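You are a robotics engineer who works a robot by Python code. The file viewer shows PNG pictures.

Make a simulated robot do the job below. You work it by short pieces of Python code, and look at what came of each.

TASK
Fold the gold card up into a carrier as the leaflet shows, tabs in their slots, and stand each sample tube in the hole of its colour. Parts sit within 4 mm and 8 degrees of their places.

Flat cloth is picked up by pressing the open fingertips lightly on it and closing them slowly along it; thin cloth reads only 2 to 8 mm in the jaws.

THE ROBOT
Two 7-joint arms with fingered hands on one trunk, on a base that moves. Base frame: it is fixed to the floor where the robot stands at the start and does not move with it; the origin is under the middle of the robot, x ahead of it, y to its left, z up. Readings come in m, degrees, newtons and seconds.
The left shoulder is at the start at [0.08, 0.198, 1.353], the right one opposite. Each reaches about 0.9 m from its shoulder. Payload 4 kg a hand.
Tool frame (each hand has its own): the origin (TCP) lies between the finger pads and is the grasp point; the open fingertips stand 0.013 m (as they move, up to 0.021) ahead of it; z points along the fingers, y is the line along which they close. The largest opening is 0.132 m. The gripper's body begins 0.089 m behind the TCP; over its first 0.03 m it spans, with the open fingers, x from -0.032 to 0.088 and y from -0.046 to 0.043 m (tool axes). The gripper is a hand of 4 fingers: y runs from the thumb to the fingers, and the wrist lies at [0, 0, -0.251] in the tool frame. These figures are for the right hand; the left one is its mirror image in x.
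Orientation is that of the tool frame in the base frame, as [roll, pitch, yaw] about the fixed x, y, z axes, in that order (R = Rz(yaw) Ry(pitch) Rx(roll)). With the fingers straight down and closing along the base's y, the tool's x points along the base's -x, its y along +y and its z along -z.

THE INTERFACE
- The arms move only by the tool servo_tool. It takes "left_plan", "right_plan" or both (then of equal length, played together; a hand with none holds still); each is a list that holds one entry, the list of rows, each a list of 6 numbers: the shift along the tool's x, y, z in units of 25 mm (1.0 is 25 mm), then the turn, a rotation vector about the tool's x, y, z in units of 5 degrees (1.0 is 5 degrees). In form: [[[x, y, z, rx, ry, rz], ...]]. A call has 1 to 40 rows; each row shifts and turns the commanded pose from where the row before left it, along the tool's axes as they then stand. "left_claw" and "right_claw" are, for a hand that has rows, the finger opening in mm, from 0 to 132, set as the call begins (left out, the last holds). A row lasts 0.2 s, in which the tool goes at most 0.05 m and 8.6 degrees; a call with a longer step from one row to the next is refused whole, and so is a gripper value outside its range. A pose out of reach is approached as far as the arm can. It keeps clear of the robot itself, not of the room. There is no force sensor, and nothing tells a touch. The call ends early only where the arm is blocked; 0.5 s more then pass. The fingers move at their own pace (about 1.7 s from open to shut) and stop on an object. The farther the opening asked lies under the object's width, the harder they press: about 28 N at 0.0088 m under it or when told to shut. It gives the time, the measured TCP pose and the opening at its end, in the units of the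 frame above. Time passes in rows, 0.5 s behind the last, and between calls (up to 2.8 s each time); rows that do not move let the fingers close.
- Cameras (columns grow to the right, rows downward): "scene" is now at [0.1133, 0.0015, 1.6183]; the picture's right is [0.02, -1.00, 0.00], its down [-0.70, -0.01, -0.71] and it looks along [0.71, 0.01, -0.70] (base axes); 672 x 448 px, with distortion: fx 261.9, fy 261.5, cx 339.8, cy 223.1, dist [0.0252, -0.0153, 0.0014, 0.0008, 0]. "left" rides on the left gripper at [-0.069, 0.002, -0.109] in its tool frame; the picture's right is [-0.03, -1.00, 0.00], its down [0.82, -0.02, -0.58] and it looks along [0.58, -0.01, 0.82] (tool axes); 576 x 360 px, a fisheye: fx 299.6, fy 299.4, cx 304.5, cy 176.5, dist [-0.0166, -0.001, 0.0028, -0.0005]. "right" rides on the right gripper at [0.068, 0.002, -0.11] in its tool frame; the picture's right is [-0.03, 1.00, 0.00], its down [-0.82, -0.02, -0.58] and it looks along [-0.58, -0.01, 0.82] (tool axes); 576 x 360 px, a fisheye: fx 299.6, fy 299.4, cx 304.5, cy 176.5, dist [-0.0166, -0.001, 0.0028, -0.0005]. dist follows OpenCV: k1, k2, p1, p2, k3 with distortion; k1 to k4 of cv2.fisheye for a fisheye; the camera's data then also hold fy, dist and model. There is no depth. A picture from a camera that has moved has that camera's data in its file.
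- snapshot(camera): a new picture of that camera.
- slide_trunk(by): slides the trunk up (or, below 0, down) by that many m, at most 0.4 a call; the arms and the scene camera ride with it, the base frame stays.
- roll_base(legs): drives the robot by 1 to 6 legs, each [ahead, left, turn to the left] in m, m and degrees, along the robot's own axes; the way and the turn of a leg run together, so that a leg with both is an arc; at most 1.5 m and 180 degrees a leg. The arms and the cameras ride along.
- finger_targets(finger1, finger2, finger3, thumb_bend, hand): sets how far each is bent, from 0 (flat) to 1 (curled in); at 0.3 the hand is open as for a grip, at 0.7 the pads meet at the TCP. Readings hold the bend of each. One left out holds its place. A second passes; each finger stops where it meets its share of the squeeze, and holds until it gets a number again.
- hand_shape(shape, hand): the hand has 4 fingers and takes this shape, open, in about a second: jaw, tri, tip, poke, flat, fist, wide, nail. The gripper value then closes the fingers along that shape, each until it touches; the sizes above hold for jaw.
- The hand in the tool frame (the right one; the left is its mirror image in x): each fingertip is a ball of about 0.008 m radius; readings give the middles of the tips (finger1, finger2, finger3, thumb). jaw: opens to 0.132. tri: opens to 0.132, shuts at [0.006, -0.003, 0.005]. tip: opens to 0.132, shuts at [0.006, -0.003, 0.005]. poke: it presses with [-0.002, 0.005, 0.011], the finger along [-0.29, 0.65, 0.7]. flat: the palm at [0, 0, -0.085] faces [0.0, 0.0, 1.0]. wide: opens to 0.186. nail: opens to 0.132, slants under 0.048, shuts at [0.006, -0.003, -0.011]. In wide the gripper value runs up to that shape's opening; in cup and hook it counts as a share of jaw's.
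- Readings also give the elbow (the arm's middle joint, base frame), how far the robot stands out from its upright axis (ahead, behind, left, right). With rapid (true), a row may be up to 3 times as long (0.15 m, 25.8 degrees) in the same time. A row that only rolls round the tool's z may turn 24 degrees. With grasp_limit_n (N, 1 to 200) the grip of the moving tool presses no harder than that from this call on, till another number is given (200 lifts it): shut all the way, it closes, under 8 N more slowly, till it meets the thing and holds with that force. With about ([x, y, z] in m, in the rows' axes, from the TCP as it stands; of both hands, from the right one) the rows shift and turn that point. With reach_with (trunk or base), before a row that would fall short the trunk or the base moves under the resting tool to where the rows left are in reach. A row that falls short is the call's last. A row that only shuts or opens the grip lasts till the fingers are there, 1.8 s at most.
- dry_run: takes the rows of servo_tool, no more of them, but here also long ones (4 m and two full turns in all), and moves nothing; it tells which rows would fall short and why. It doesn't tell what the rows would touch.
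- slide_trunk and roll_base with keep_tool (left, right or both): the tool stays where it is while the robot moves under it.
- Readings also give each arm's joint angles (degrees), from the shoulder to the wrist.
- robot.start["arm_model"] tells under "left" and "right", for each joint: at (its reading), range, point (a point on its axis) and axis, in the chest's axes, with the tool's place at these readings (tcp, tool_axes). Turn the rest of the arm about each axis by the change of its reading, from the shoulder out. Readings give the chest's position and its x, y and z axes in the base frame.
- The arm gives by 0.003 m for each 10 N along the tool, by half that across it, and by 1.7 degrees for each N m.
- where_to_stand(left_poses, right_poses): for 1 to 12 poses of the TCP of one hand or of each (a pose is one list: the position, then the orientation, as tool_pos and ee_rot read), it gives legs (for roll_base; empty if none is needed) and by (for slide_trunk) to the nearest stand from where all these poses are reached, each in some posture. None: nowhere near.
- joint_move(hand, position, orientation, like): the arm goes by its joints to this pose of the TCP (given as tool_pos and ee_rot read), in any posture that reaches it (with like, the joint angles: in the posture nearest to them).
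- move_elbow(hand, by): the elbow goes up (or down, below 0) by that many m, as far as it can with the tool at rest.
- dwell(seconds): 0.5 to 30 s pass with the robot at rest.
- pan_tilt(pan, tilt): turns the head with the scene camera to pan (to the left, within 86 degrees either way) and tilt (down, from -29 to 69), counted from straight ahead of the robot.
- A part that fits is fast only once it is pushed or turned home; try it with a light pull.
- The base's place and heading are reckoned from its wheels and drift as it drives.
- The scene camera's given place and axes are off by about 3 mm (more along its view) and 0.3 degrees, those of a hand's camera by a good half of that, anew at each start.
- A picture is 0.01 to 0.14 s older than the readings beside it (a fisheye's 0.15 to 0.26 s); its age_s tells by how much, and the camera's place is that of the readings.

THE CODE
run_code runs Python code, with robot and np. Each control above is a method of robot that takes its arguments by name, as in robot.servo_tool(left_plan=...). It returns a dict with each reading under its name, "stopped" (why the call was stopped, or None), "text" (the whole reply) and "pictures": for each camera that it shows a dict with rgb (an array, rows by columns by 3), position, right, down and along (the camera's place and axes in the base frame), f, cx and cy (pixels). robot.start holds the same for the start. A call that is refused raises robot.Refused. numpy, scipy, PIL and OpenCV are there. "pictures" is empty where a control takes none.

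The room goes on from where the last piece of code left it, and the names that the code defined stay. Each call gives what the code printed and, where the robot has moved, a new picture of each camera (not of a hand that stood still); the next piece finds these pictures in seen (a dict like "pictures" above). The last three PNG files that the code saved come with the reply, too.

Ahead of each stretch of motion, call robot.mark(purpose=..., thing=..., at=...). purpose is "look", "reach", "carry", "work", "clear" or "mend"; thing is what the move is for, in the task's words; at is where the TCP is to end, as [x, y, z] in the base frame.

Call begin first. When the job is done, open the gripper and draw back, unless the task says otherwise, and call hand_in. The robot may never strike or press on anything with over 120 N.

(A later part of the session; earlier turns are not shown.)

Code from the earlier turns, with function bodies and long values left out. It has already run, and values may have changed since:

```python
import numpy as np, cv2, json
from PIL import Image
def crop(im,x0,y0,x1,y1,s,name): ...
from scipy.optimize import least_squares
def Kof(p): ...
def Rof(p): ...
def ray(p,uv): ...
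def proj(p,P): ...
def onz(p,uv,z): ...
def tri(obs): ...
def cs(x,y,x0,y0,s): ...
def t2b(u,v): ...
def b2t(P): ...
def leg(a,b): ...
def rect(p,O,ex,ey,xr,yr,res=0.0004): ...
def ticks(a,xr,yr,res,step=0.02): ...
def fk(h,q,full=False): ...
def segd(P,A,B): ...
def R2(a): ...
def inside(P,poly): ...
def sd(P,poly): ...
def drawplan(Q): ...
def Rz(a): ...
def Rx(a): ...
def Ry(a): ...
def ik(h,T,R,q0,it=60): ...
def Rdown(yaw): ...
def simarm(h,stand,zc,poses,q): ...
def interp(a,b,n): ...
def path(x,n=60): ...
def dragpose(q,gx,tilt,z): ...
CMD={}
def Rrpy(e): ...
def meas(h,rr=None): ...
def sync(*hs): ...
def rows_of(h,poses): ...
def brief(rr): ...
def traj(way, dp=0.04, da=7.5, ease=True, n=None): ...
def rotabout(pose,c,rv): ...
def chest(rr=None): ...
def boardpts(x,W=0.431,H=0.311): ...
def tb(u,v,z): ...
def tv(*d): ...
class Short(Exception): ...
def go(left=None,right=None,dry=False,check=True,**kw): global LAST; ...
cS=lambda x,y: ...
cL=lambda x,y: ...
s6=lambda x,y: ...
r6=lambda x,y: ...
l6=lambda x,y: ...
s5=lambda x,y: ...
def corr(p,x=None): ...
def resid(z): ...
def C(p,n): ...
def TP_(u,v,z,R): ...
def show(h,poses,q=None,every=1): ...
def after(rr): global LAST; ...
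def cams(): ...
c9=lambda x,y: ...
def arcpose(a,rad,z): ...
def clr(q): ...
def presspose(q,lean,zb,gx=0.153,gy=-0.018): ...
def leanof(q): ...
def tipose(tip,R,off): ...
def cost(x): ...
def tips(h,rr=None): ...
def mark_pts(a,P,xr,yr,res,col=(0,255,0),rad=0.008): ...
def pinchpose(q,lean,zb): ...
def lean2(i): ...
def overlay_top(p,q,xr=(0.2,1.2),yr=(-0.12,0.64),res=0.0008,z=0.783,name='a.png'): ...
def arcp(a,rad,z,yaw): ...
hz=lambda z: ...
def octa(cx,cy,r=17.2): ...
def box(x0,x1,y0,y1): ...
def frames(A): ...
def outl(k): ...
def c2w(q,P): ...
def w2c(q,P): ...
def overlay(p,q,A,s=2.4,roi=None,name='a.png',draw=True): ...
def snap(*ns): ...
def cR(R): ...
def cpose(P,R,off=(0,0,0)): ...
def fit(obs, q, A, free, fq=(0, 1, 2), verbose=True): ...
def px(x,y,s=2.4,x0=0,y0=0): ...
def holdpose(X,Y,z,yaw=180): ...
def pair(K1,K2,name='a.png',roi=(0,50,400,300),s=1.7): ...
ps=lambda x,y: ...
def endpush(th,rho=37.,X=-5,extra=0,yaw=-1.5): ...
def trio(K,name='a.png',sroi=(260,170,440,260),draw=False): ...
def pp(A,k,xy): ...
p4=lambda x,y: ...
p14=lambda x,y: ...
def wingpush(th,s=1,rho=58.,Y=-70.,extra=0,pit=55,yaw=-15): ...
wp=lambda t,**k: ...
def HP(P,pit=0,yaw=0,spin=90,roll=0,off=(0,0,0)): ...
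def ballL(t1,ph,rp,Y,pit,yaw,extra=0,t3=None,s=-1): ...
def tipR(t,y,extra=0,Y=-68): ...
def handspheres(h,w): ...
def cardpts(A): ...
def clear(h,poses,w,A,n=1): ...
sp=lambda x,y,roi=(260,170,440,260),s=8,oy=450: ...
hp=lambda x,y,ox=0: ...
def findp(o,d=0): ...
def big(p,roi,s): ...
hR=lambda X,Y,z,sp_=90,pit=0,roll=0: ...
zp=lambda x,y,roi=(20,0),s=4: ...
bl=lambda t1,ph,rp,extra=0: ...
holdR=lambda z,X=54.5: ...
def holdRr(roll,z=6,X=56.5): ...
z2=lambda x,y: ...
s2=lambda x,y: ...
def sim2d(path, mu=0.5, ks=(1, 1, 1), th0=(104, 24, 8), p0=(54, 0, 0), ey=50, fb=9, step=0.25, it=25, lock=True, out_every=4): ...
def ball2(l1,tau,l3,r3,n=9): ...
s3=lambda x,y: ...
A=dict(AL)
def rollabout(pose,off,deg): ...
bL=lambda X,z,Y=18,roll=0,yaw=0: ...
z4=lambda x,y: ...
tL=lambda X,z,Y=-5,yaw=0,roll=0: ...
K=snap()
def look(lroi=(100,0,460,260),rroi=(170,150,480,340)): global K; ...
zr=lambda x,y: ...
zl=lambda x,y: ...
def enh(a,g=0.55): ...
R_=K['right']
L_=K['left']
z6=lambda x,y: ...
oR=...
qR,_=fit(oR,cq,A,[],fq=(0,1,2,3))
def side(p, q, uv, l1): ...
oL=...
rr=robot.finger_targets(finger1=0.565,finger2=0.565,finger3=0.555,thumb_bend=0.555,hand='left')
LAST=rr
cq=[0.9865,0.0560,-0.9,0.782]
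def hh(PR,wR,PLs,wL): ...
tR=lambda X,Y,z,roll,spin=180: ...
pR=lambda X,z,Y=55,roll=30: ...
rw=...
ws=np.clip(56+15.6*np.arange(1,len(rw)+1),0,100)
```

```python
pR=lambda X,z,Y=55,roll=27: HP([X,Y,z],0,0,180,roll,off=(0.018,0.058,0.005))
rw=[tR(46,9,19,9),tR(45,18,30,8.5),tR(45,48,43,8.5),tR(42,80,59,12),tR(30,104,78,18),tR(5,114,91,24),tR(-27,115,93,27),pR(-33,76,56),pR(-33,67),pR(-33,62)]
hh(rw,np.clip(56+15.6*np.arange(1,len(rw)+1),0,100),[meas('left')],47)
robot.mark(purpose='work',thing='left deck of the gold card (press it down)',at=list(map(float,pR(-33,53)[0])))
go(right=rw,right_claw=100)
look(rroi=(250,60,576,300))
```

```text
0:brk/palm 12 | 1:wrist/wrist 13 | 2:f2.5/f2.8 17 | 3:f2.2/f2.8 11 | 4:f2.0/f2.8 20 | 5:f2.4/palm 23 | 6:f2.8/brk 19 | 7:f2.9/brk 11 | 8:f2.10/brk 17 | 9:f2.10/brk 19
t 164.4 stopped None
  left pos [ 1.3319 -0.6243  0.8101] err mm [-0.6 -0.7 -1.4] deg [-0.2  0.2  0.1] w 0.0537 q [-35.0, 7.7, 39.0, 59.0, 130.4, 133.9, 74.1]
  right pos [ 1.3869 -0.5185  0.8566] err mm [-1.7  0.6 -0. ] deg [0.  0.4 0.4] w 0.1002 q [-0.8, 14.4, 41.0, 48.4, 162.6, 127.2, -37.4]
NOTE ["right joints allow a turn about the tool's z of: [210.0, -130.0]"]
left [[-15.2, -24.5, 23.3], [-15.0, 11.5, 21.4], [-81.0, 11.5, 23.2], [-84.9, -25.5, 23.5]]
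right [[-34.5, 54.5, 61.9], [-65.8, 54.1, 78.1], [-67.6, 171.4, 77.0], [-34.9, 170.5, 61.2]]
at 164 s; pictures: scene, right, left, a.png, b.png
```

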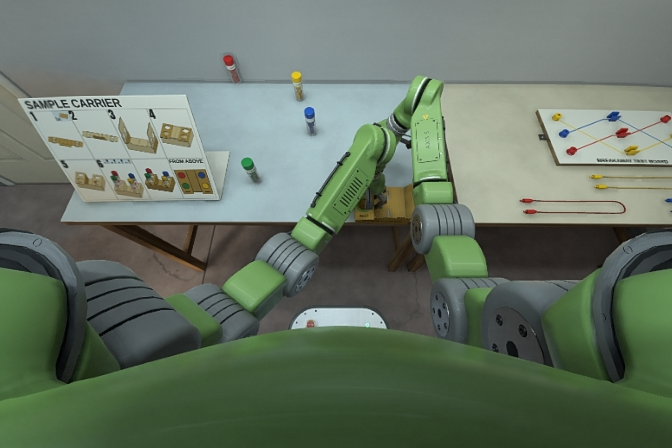

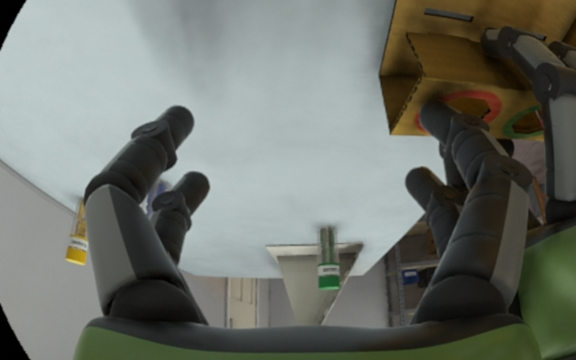

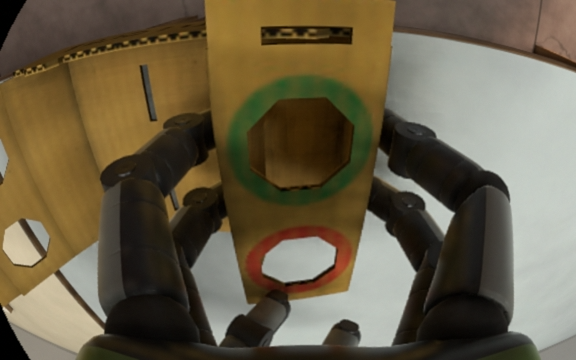

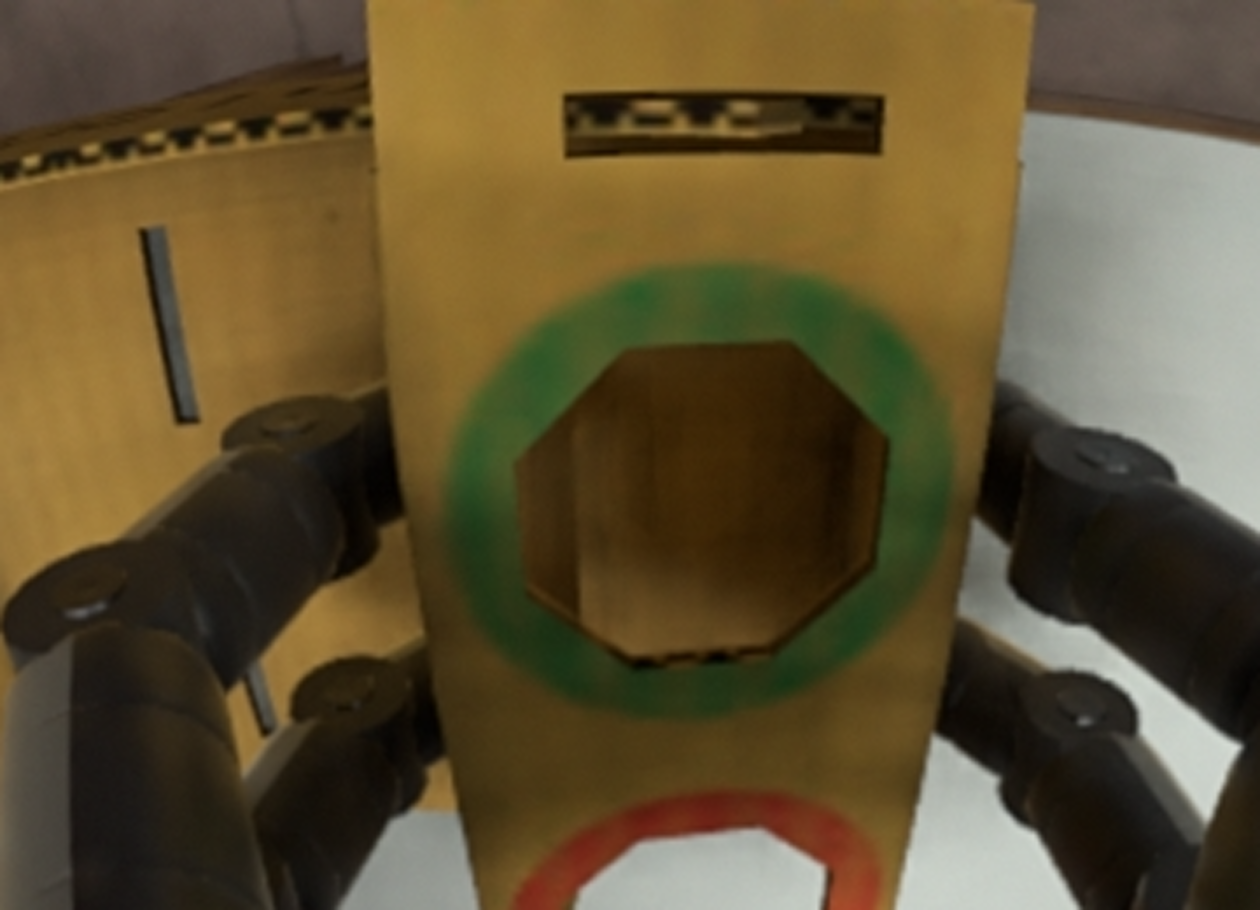

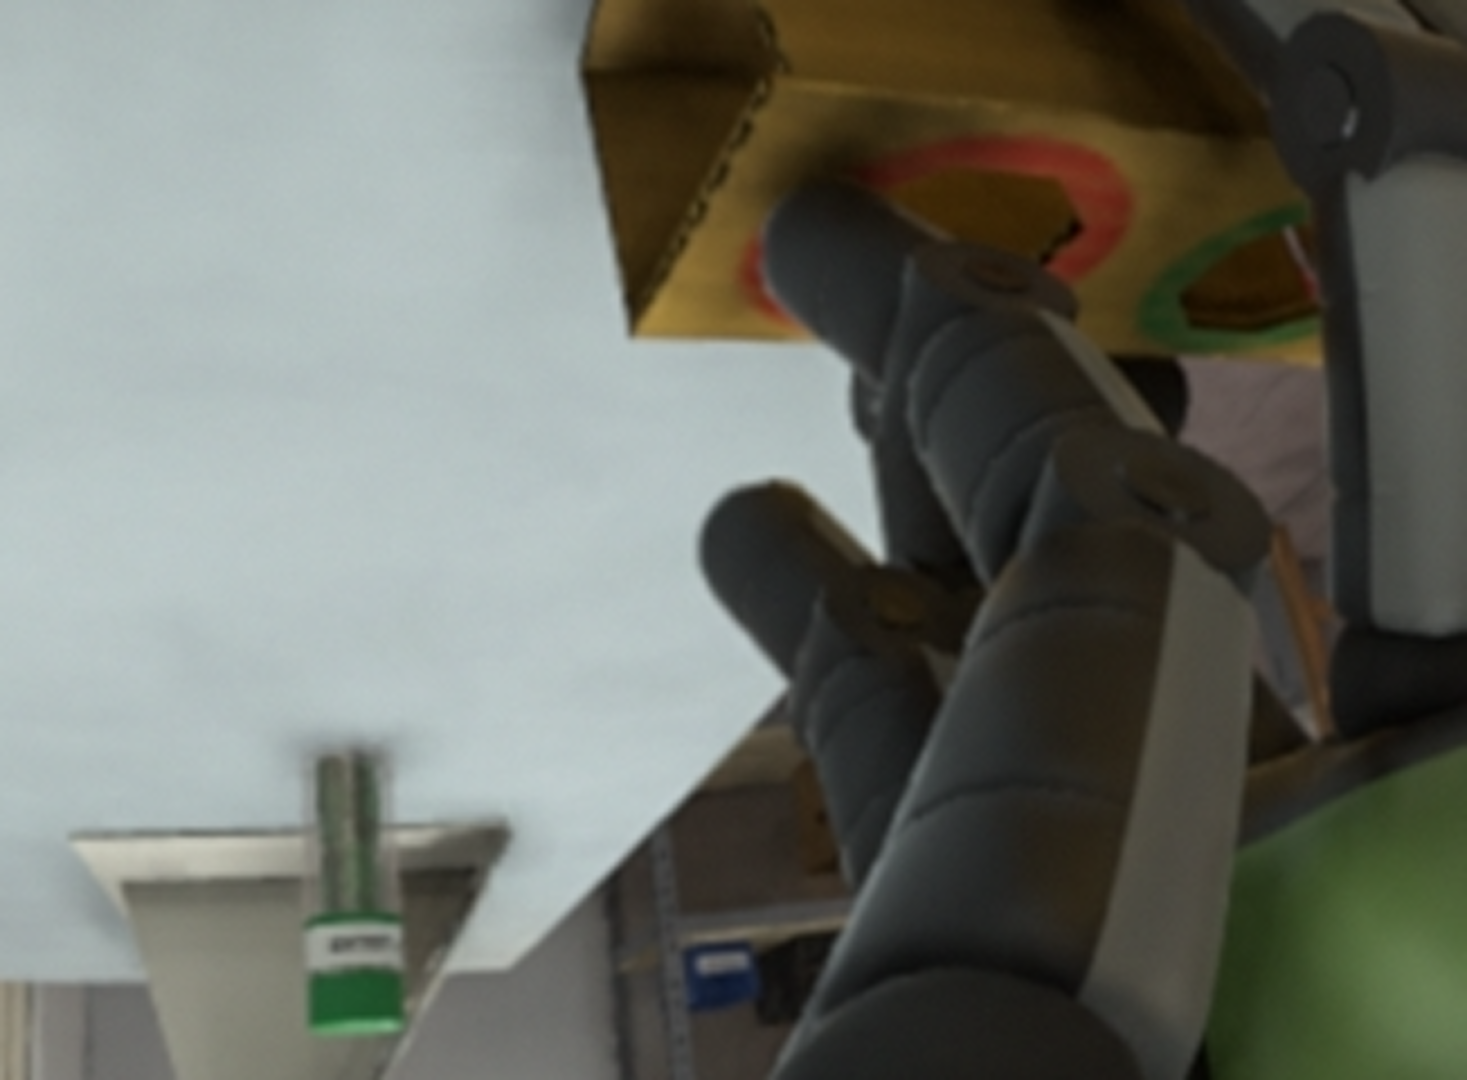

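```python
print(LAST['left_bend'],LAST['left_fingertips'])
K=snap();R_=K['right'];L_=K['left']
Image.fromarray(enh(big(R_,(360,0,560,150),7),.7)).save('b.png')
Image.fromarray(big(L_,(100,0,460,330),3.5)).save('a.png')
```

```text
[0.55, 0.54, 0.55, 0.53] [[-0.0179, 0.033, 0.0048], [0.0181, 0.0332, 0.0065], [0.0179, -0.0329, 0.0049], [-0.0191, -0.0367, 0.0048]]
at 164 s; pictures: b.png, a.png
```

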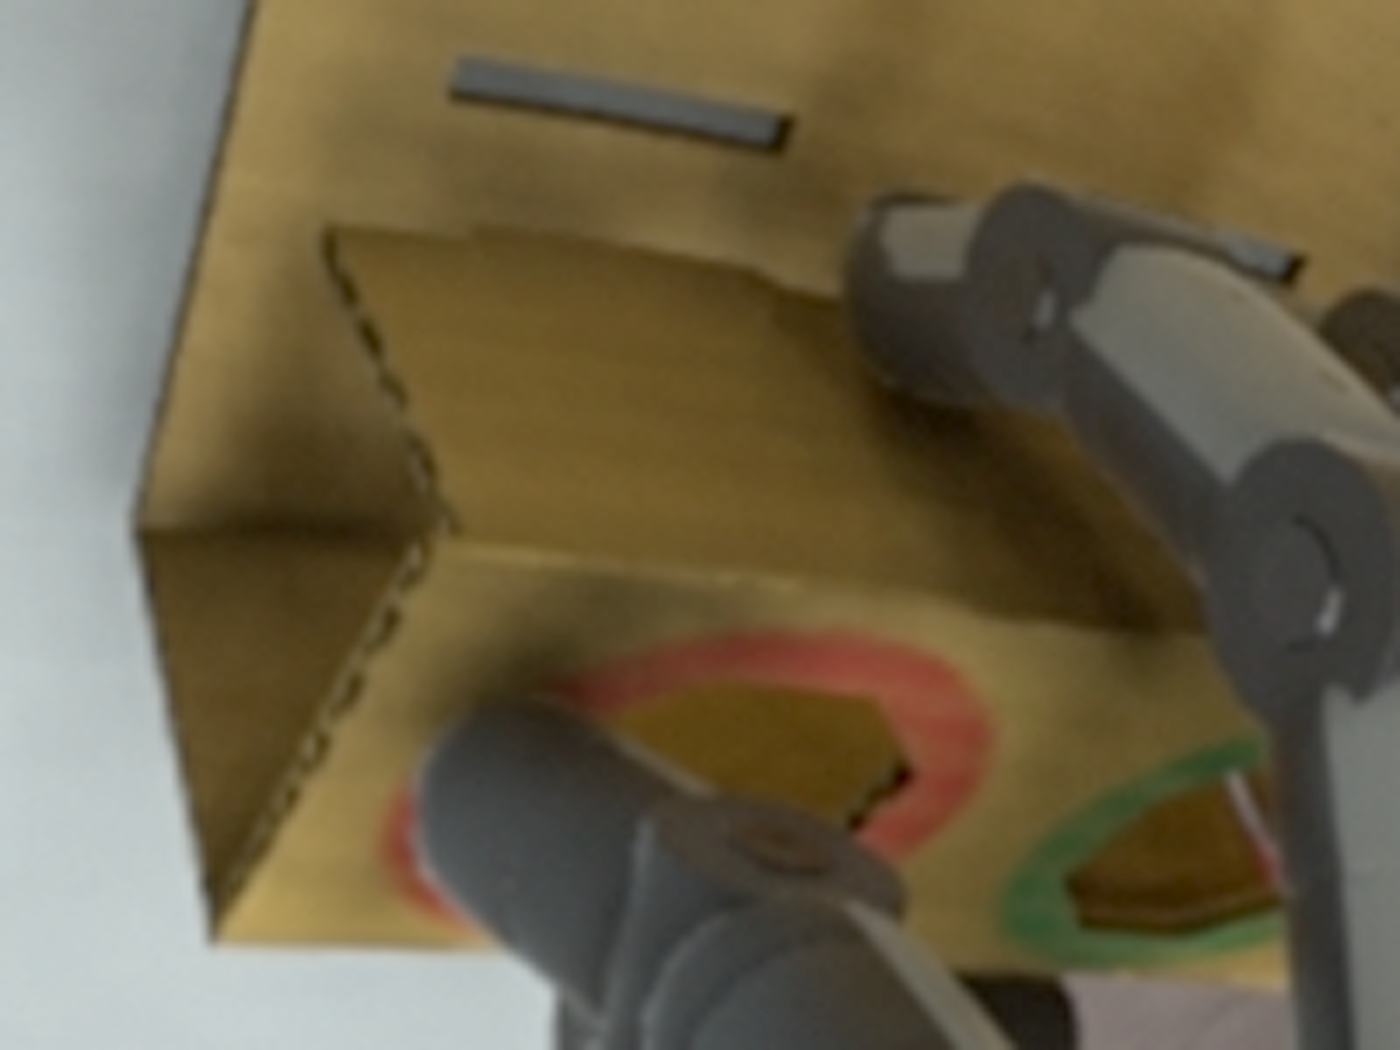

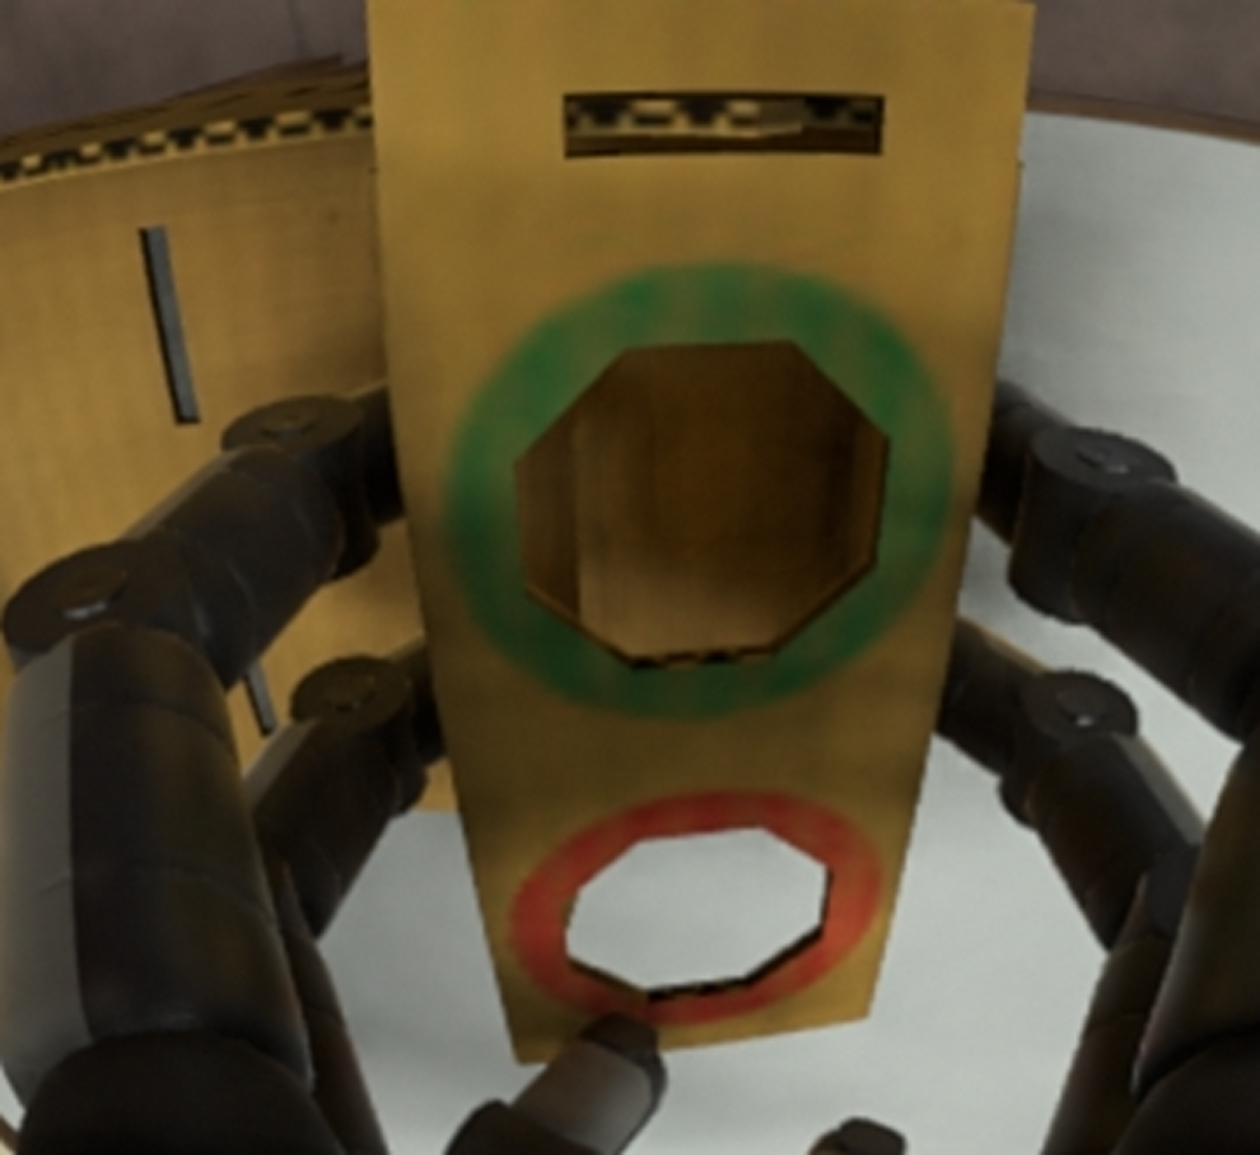

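```python
z7=lambda x,y:zp(x,y,(360,0),7)
oR=[(R_,'base',(-21.8,46.5,1),z7(461,57)),(R_,'base',(-26.2,46.5,1),z7(448,99)),(R_,'base',(-21.8,15.5,1),z7(795,117)),(R_,'base',(-26.2,15.5,1),z7(783,153)),(R_,'base',(-21.8,-46.5,1),z7(1306,258)),(R_,'base',(-77,63.5),z7(135,527)),(R_,'l1',(44.3,63.5,-1),z7(212,946)),(R_,'l2',(53.7,63.5,-1),z7(437,533)),(R_,'l3',(43.5,57,0),z7(328,228)),(R_,'l3',(46.5,44,0),z7(478,227)),(R_,'l3',(46.5,18,0),z7(755,268)),(R_,'l2',(26.7,29.5,-1),z7(715,790))]
qR,AR=fit(oR[:-1],[cq[0]+.008]+cq[1:],dict(A,l1=80,l2=90,l3=105),['l1','l2','l3'],fq=(0,1,2,3))
print('tau',180-AR['l1']-AR['l2'],pp(AR,'l3',[(0,0),(46.5,0)]).round(1).tolist())
oL=[(L_,'l2',(13.5,-67.5,-1),zl(884,96)),(L_,'l2',(13.5,-62.5,-1),zl(882,154)),(L_,'l2',(39.5,-67.5,-1),zl(563,94)),(L_,'l2',(39.5,-62.5,-1),zl(566,158)),(L_,'base',(24,-46.5,1),zl(152,228)),(L_,'base',(24,-15.5,1),zl(188,421)),(L_,'l2',(53.7,63.5,-1),zl(517,1064)),(L_,'l2',(0,63.5,-1),zl(866,1016)),(L_,'e',(45,-61),zl(803,120)),(L_,'l3',(46.5,-20,1),zl(579,560))]
qL,AL=fit(oL,[cq[0]+.008]+cq[1:],dict(A,l1=80,l2=90,l3=105),['l1','l2','l3'],fq=(0,1,2,3))
print('tau',180-AL['l1']-AL['l2'],pp(AL,'l3',[(0,0),(46.5,0)]).round(1).tolist())
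overlay(R_,qR,AR,s=7,roi=(360,0,560,150),name='b.png')
for h,q in(('left',qL),('right',qR)):
    T,R=meas(h);print(h,w2c(q,T+np.array(LAST[h+'_fingertips'])@R.T).round(1).tolist())
```

```text
[ 0.9991  0.0586 -1.3098  0.7831] {'e': 89.0, 'r1': 55.3, 'r2': 10.6, 'r3': -12.2, 'l1': 87.2, 'l2': 84.2, 'l3': 109.3} res [[0.1, -0.4], [0.1, 0.1], [0.6, -0.2], [-0.1, 0.6], [0.2, -0.2], [-0.3, 0.8], [0.2, -0.9], [0.1, 0.4], [0.3, -0.4], [-0.8, -0.0], [-0.7, 0.2]]
tau 8.598646575367454 [[-26.1, 0.0, 52.3], [-34.7, 0.0, 6.6]]
[ 0.9929  0.0566 -1.3453  0.7836] {'e': 89.0, 'r1': 55.3, 'r2': 10.6, 'r3': -12.2, 'l1': 85.2, 'l2': 83.4, 'l3': 112.1} res [[0.5, 0.1], [-0.3, -0.1], [0.5, -0.5], [-0.3, -1.3], [1.3, 0.6], [0.7, 1.0], [0.1, 1.3], [-1.8, 0.5], [-0.9, 0.9], [0.1, -41.8]]
tau 11.376839346106237 [[-28.0, 0.0, 54.7], [-36.7, 0.0, 9.1]]
left [[-21.5, -25.4, 21.7], [-21.4, 10.6, 19.8], [-87.5, 10.1, 21.5], [-91.1, -27.0, 21.8]]
right [[-47.4, 51.4, 60.7], [-78.7, 50.8, 76.9], [-81.4, 168.0, 75.8], [-48.6, 167.4, 60.1]]
at 164 s; pictures: b.png
```

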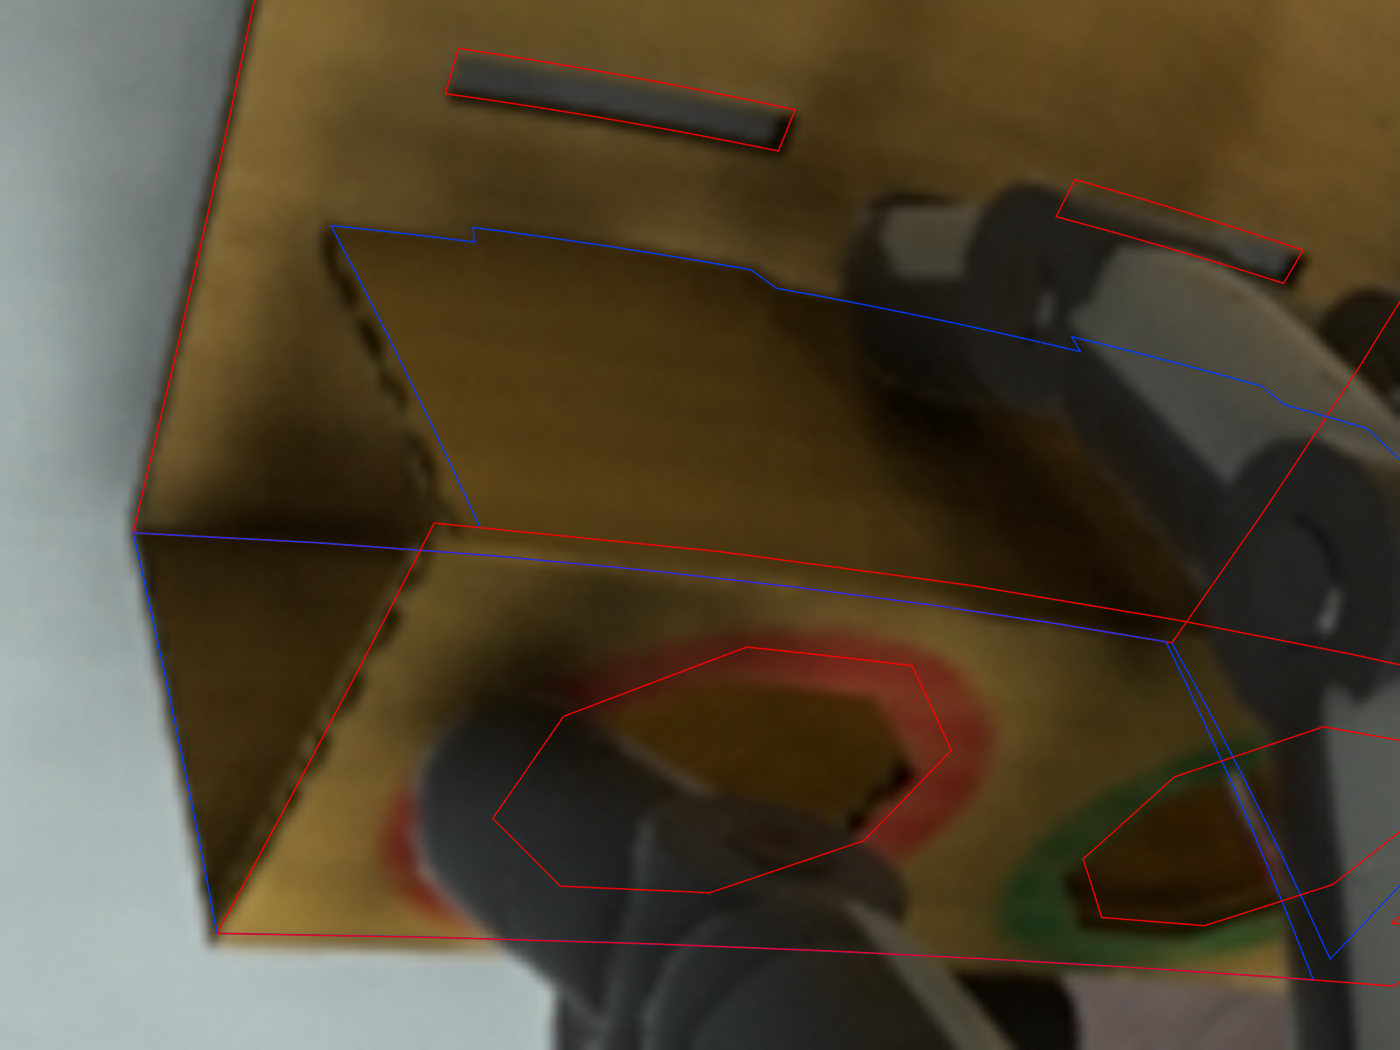

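```python
cq=[0.9930,0.0570,-1.3,0.782]
print(w2c(cq,CMD['left'][0]),w2c(cq,CMD['right'][0]+CMD['right'][1]@np.array([.018,.058,.005])))
lw=[tL(-51,24,-6),tL(-49,23,-6),tL(-48,22,-6)]
rw=[pR(-39,62.5,54),pR(-36,63,54.5),pR(-31,63,55),pR(-27,63,55),pR(-26,61,55),pR(-26,59,55)]
hh(rw,100,lw,74)
go(left=lw,right=rw,left_claw=74)
def look2():
    global K,R_,L_
    K=snap();R_=K['right'];L_=K['left']
    for h in('left','right'):
        T,R=meas(h);print(h,w2c(cq,T+np.array(LAST[h+'_fingertips'])@R.T).round(1).tolist())
    Image.fromarray(enh(big(R_,(360,0,560,170),7),.7)).save('b.png');Image.fromarray(big(L_,(100,0,460,330),3.5)).save('a.png')
look2()
```

```text
[-54.4439  -7.1028  29.5   ] [-39.8588  53.6211  62.    ]
0:f2.10/brk 16 | 1:f2.10/brk 15 | 2:f2.10/brk 17 | 3:f2.10/brk 19 | 4:f2.10/brk 20 | 5:f2.8/palm 21
t 166.7 stopped None
  left pos [ 1.3386 -0.625   0.8071] err mm [-0.1  0.7 -1.9] deg [-0.2  0.2  0.3] w 0.075 q [-35.5, 8.8, 37.8, 58.4, 131.1, 132.9, 75.3]
  right pos [ 1.4005 -0.5234  0.8547] err mm [-1.4  1.1  1.1] deg [-0.2  0.4  0.3] w 0.0994 q [0.9, 14.5, 41.0, 48.0, 162.4, 127.7, -38.8]
NOTE ["left joints allow a turn about the tool's z of: [260.0, -100.0]", "right joints allow a turn about the tool's z of: [210.0, -130.0]"]
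left [[-2.3, -22.7, 18.8], [-3.0, 13.9, 19.5], [-92.7, 13.0, 19.9], [-93.2, -23.6, 20.4]]
right [[-27.6, 55.0, 60.2], [-58.8, 54.8, 76.3], [-60.5, 172.0, 74.9], [-27.7, 171.0, 59.2]]
at 167 s; pictures: scene, right, left, b.png, a.png
```

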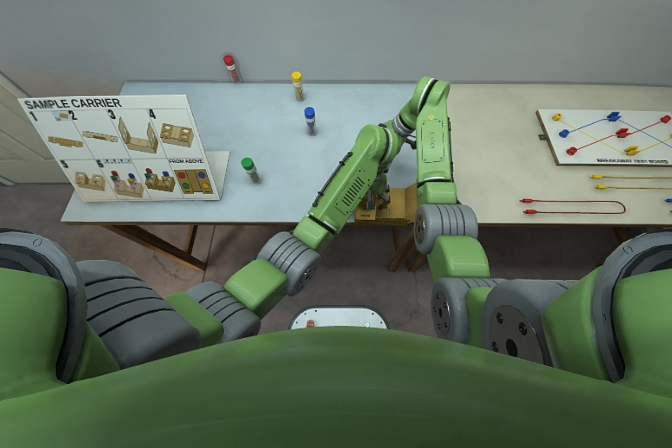

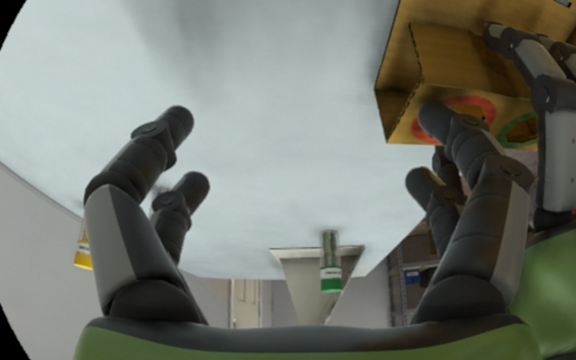

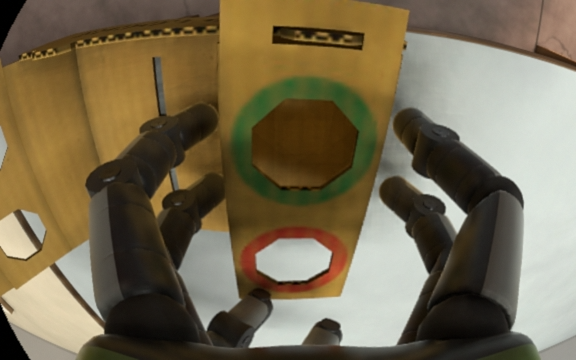

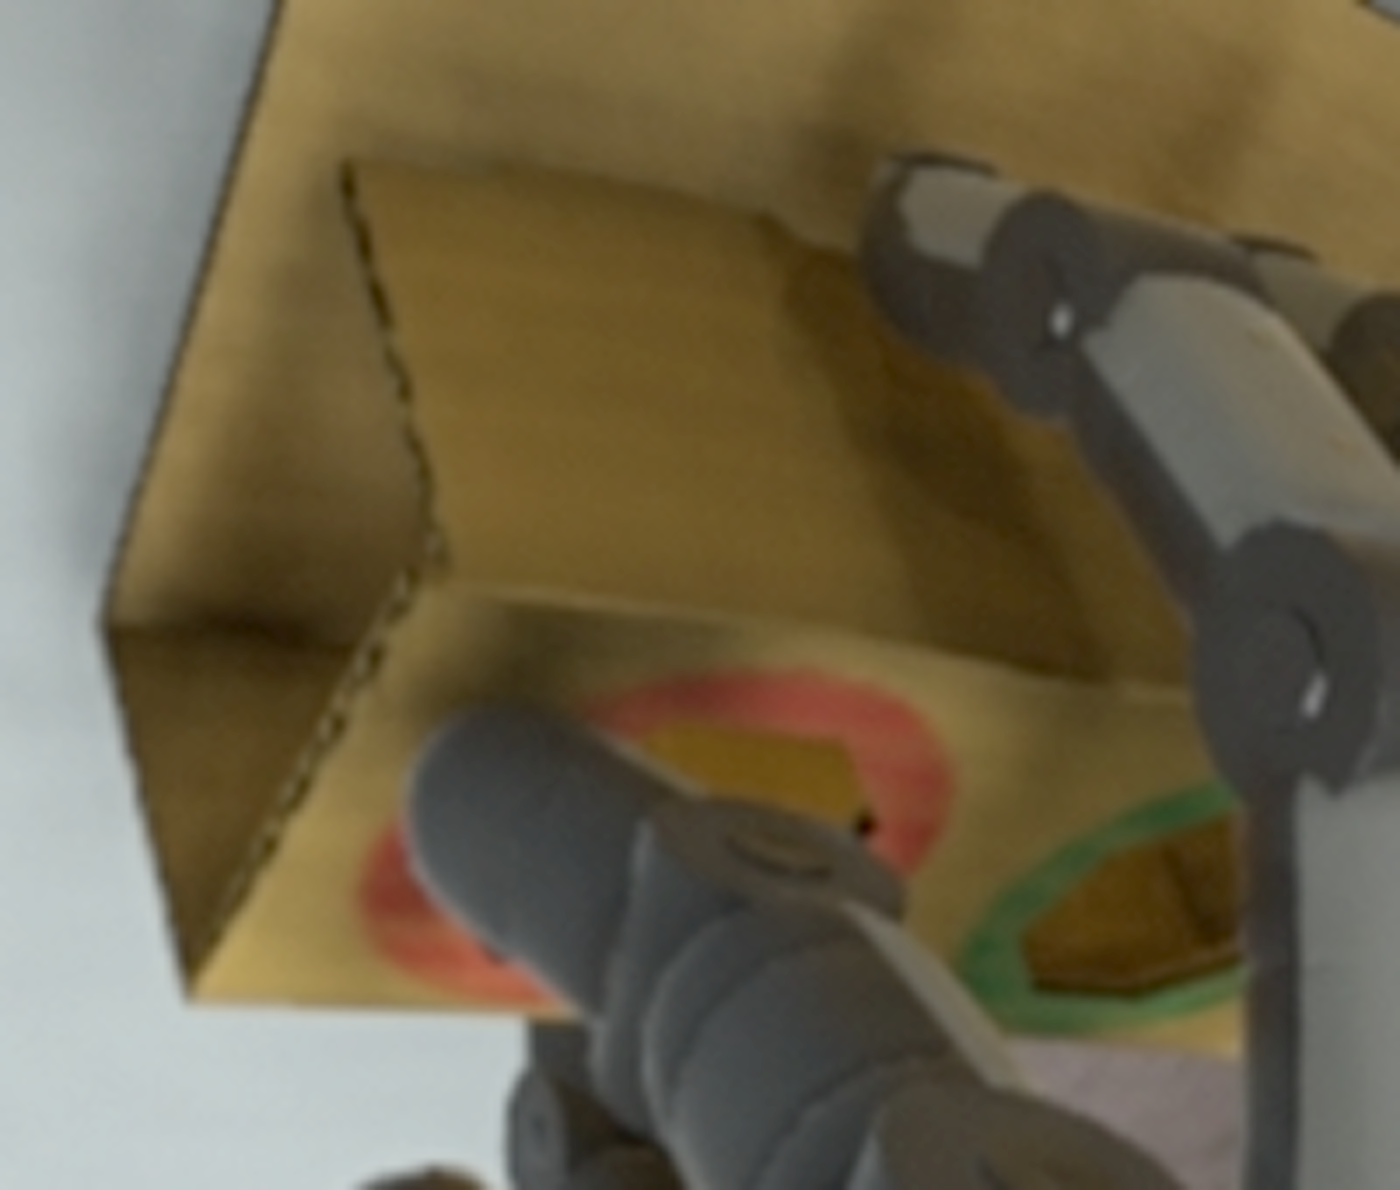

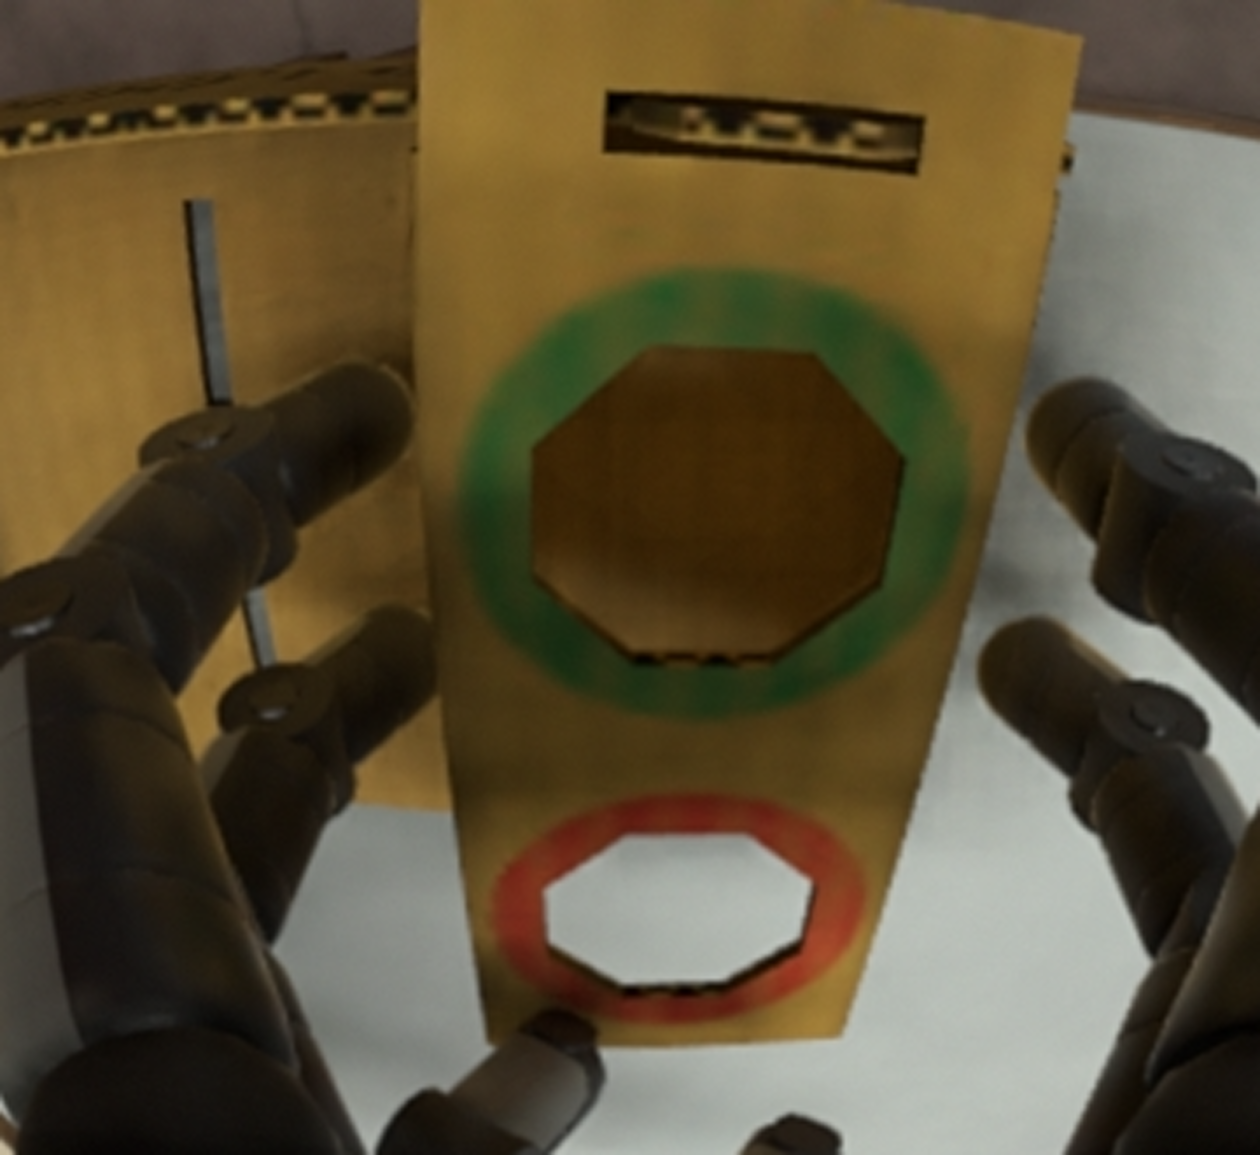

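```python
oR=[(R_,'base',(-77,63.5),z7(102,628)),(R_,'l1',(44.3,63.5,-1),z7(188,1000)),(R_,'l2',(53.7,63.5,-1),z7(425,580)),(R_,'l3',(43.5,57,0),z7(345,160)),(R_,'l3',(46.5,18,0),z7(762,212)),(R_,'base',(21.8,-15.5,1),z7(1362,2))]
oL=[(L_,'l2',(13.5,-67.5,-1),zl(925,116)),(L_,'l2',(13.5,-62.5,-1),zl(919,174)),(L_,'l2',(39.5,-67.5,-1),zl(606,91)),(L_,'l2',(39.5,-62.5,-1),zl(604,151)),(L_,'base',(24,-46.5,1),zl(198,201)),(L_,'base',(24,15.5,1),zl(254,590)),(L_,'l2',(53.7,63.5,-1),zl(490,1046)),(L_,'l2',(0,63.5,-1),zl(841,1036)),(L_,'e',(43,-77),zl(1071,157)),(L_,'l2',(0,-77,-1),zl(1082,39))]
qL,AL=fit(oL,cq,dict(A,l1=92,l2=83,l3=85),['l1','l2'],fq=(0,1,2,3))
qR,AR=fit(oR,[qL[0]+.006,qL[1]+.002,qL[2],0.7831],dict(A,l1=92,l2=83,l3=85),['l1','l2','l3'],fq=(0,1))
for AA in(AL,AR): print('tau',180-AA['l1']-AA['l2'],pp(AA,'l3',[(0,0),(46.5,0)]).round(1).tolist())
overlay(R_,qR,AR,s=7,roi=(360,0,560,170),name='b.png')
for h,q in(('left',qL),('right',qR)):
    T,R=meas(h);print(h,w2c(q,T+np.array(LAST[h+'_fingertips'])@R.T).round(1).tolist())
```

```text
[ 0.9921  0.0563 -4.2571  0.7825] {'e': 89.0, 'r1': 55.3, 'r2': 10.6, 'r3': -12.2, 'l1': 92.2, 'l2': 81.5, 'l3': 85.0} res [[-0.1, 0.2], [-0.8, -0.2], [0.1, -0.1], [-0.3, -0.2], [0.1, 1.9], [-1.4, -2.0], [1.5, 0.2], [-0.3, -1.2], [0.2, 4.4], [1.6, -0.6]]
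[ 0.9949  0.0558 -4.2571  0.7831] {'e': 89.0, 'r1': 55.3, 'r2': 10.6, 'r3': -12.2, 'l1': 94.5, 'l2': 81.7, 'l3': 89.9} res [[0.4, 1.1], [0.4, 0.3], [-0.5, -0.3], [1.0, -0.2], [0.1, 0.6], [-18.3, -6.1]]
tau 6.312614001883347 [[-22.0, 0.0, 50.2], [-12.8, 0.0, 4.6]]
tau 3.801619168770955 [[-20.0, 0.0, 47.7], [-16.8, 0.0, 1.3]]
left [[-0.3, -22.0, 18.3], [-2.9, 14.5, 19.0], [-92.4, 8.9, 19.4], [-91.0, -27.7, 19.9]]
right [[-32.4, 54.6, 59.1], [-63.6, 52.7, 75.2], [-71.3, 169.8, 73.8], [-38.5, 170.5, 58.1]]
at 167 s; pictures: b.png
```

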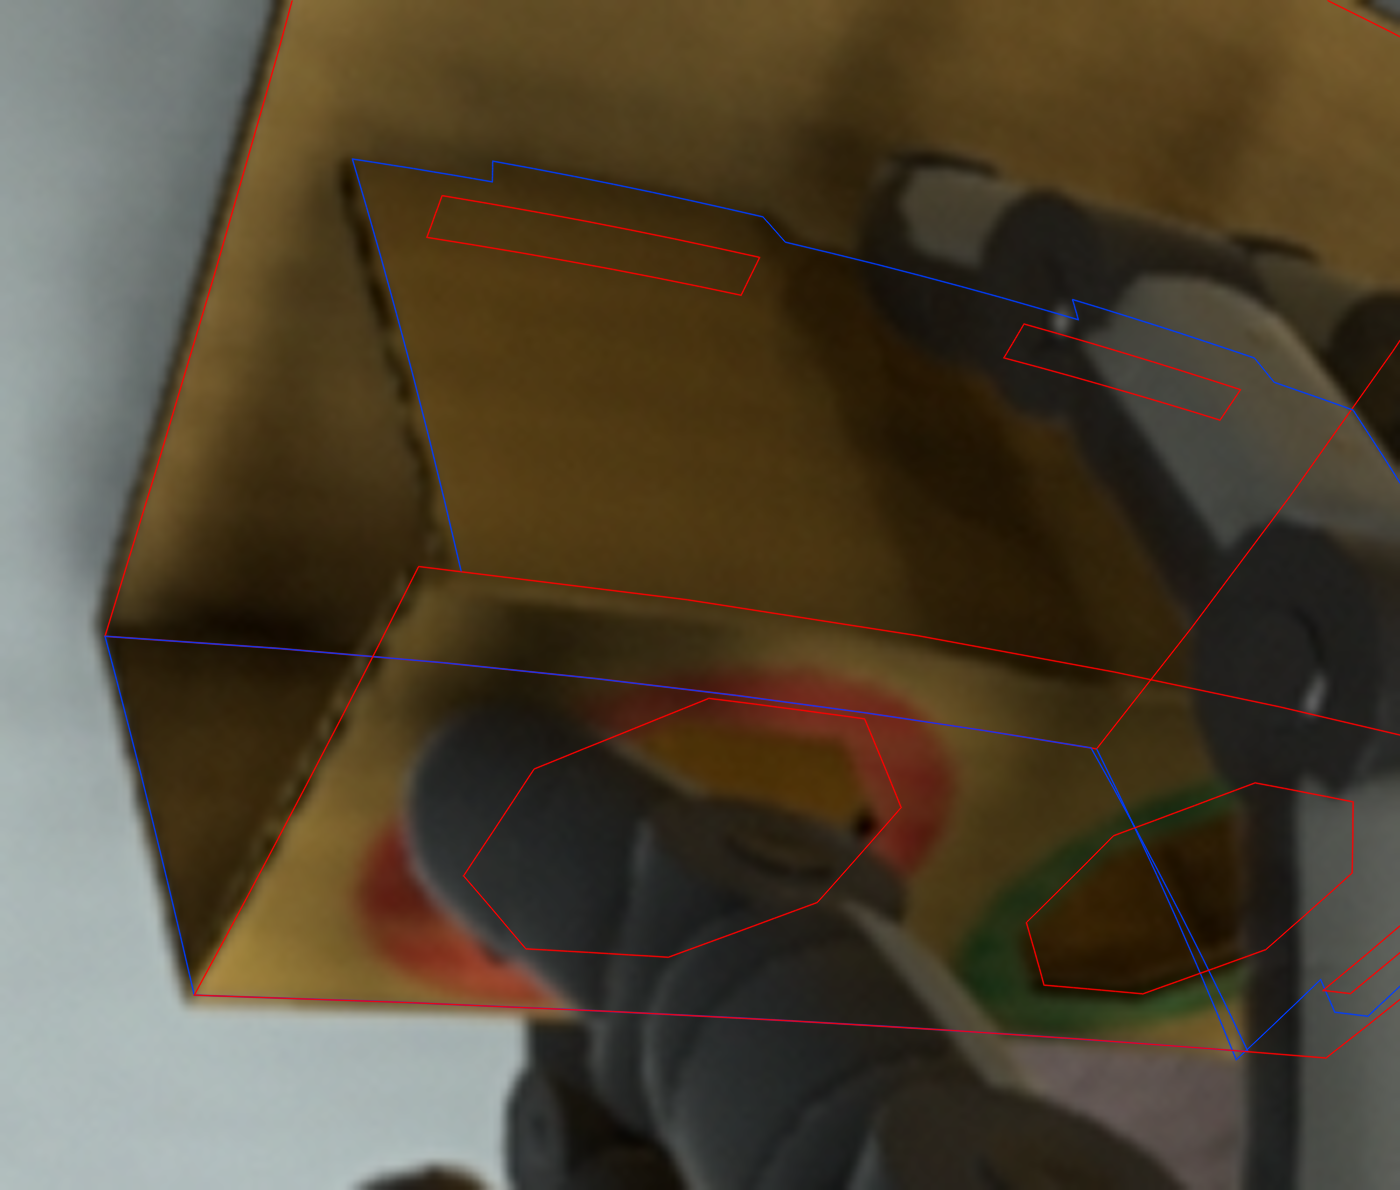

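```python
T,R=CMD['right'];dz=np.array([0,0,-0.001])
rw=[(T+dz*2.5,R),(T+dz*5.5,R)]
cq=[0.9922,0.0563,-4.2,0.782]
lw=[tL(-47.5,21,-6,1.4),tL(-48.5,21,-6,0)]
robot.mark(purpose='work',thing='left inner wall of the gold card (tabs into their slots)',at=list(map(float,lw[-1][0])))
go(left=lw,right=rw)
rr=robot.finger_targets(finger1=0.546,finger2=0.546,finger3=0.546,thumb_bend=0.546,hand='left');LAST=rr;brief(rr);print(rr['left_fingertips'],rr['left_bend'])
look2()
```

```text
t 167.7 stopped None
  left pos [ 1.338  -0.6231  0.8074] err mm [-0.1  0.3 -0.6] deg [ 0.1 -0.1  0. ] w 0.075 q [-35.3, 9.0, 38.0, 57.8, 131.3, 132.4, 72.2]
  right pos [ 1.4009 -0.5224  0.8504] err mm [-1.   2.1  2.3] deg [-0.8  0.7  0.5] w 0.1003 q [0.8, 15.6, 40.1, 47.0, 162.5, 127.3, -38.7]
NOTE ["left joints allow a turn about the tool's z of: [260.0, -100.0]", "right joints allow a turn about the tool's z of: [210.0, -130.0]"]
t 169.0 stopped None
  left pos [ 1.3374 -0.6244  0.8067] err mm [-0.7 -1.  -1.3] deg [ 0.1  0.3 -0.2] w 0.0531 q [-35.4, 9.0, 37.9, 57.7, 131.2, 132.4, 72.1]
  right pos [ 1.4007 -0.5226  0.8499] err mm [-1.2  1.9  1.8] deg [-0.6  0.6  0.4] w 0.1008 q [0.7, 15.3, 40.2, 47.3, 162.6, 127.2, -38.5]
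[[-0.018, 0.0325, 0.0046], [0.018, 0.0335, 0.0047], [0.018, -0.0346, 0.0051], [-0.018, -0.0362, 0.005]] [0.55, 0.55, 0.54, 0.53]
left [[-16.2, -25.3, 20.0], [-15.1, 10.7, 19.8], [-83.2, 10.9, 19.7], [-84.9, -25.1, 19.9]]
right [[-30.1, 53.9, 55.2], [-61.0, 53.3, 72.0], [-68.6, 170.3, 69.6], [-35.8, 170.9, 54.0]]
at 169 s; pictures: scene, right, left, b.png, a.png
```

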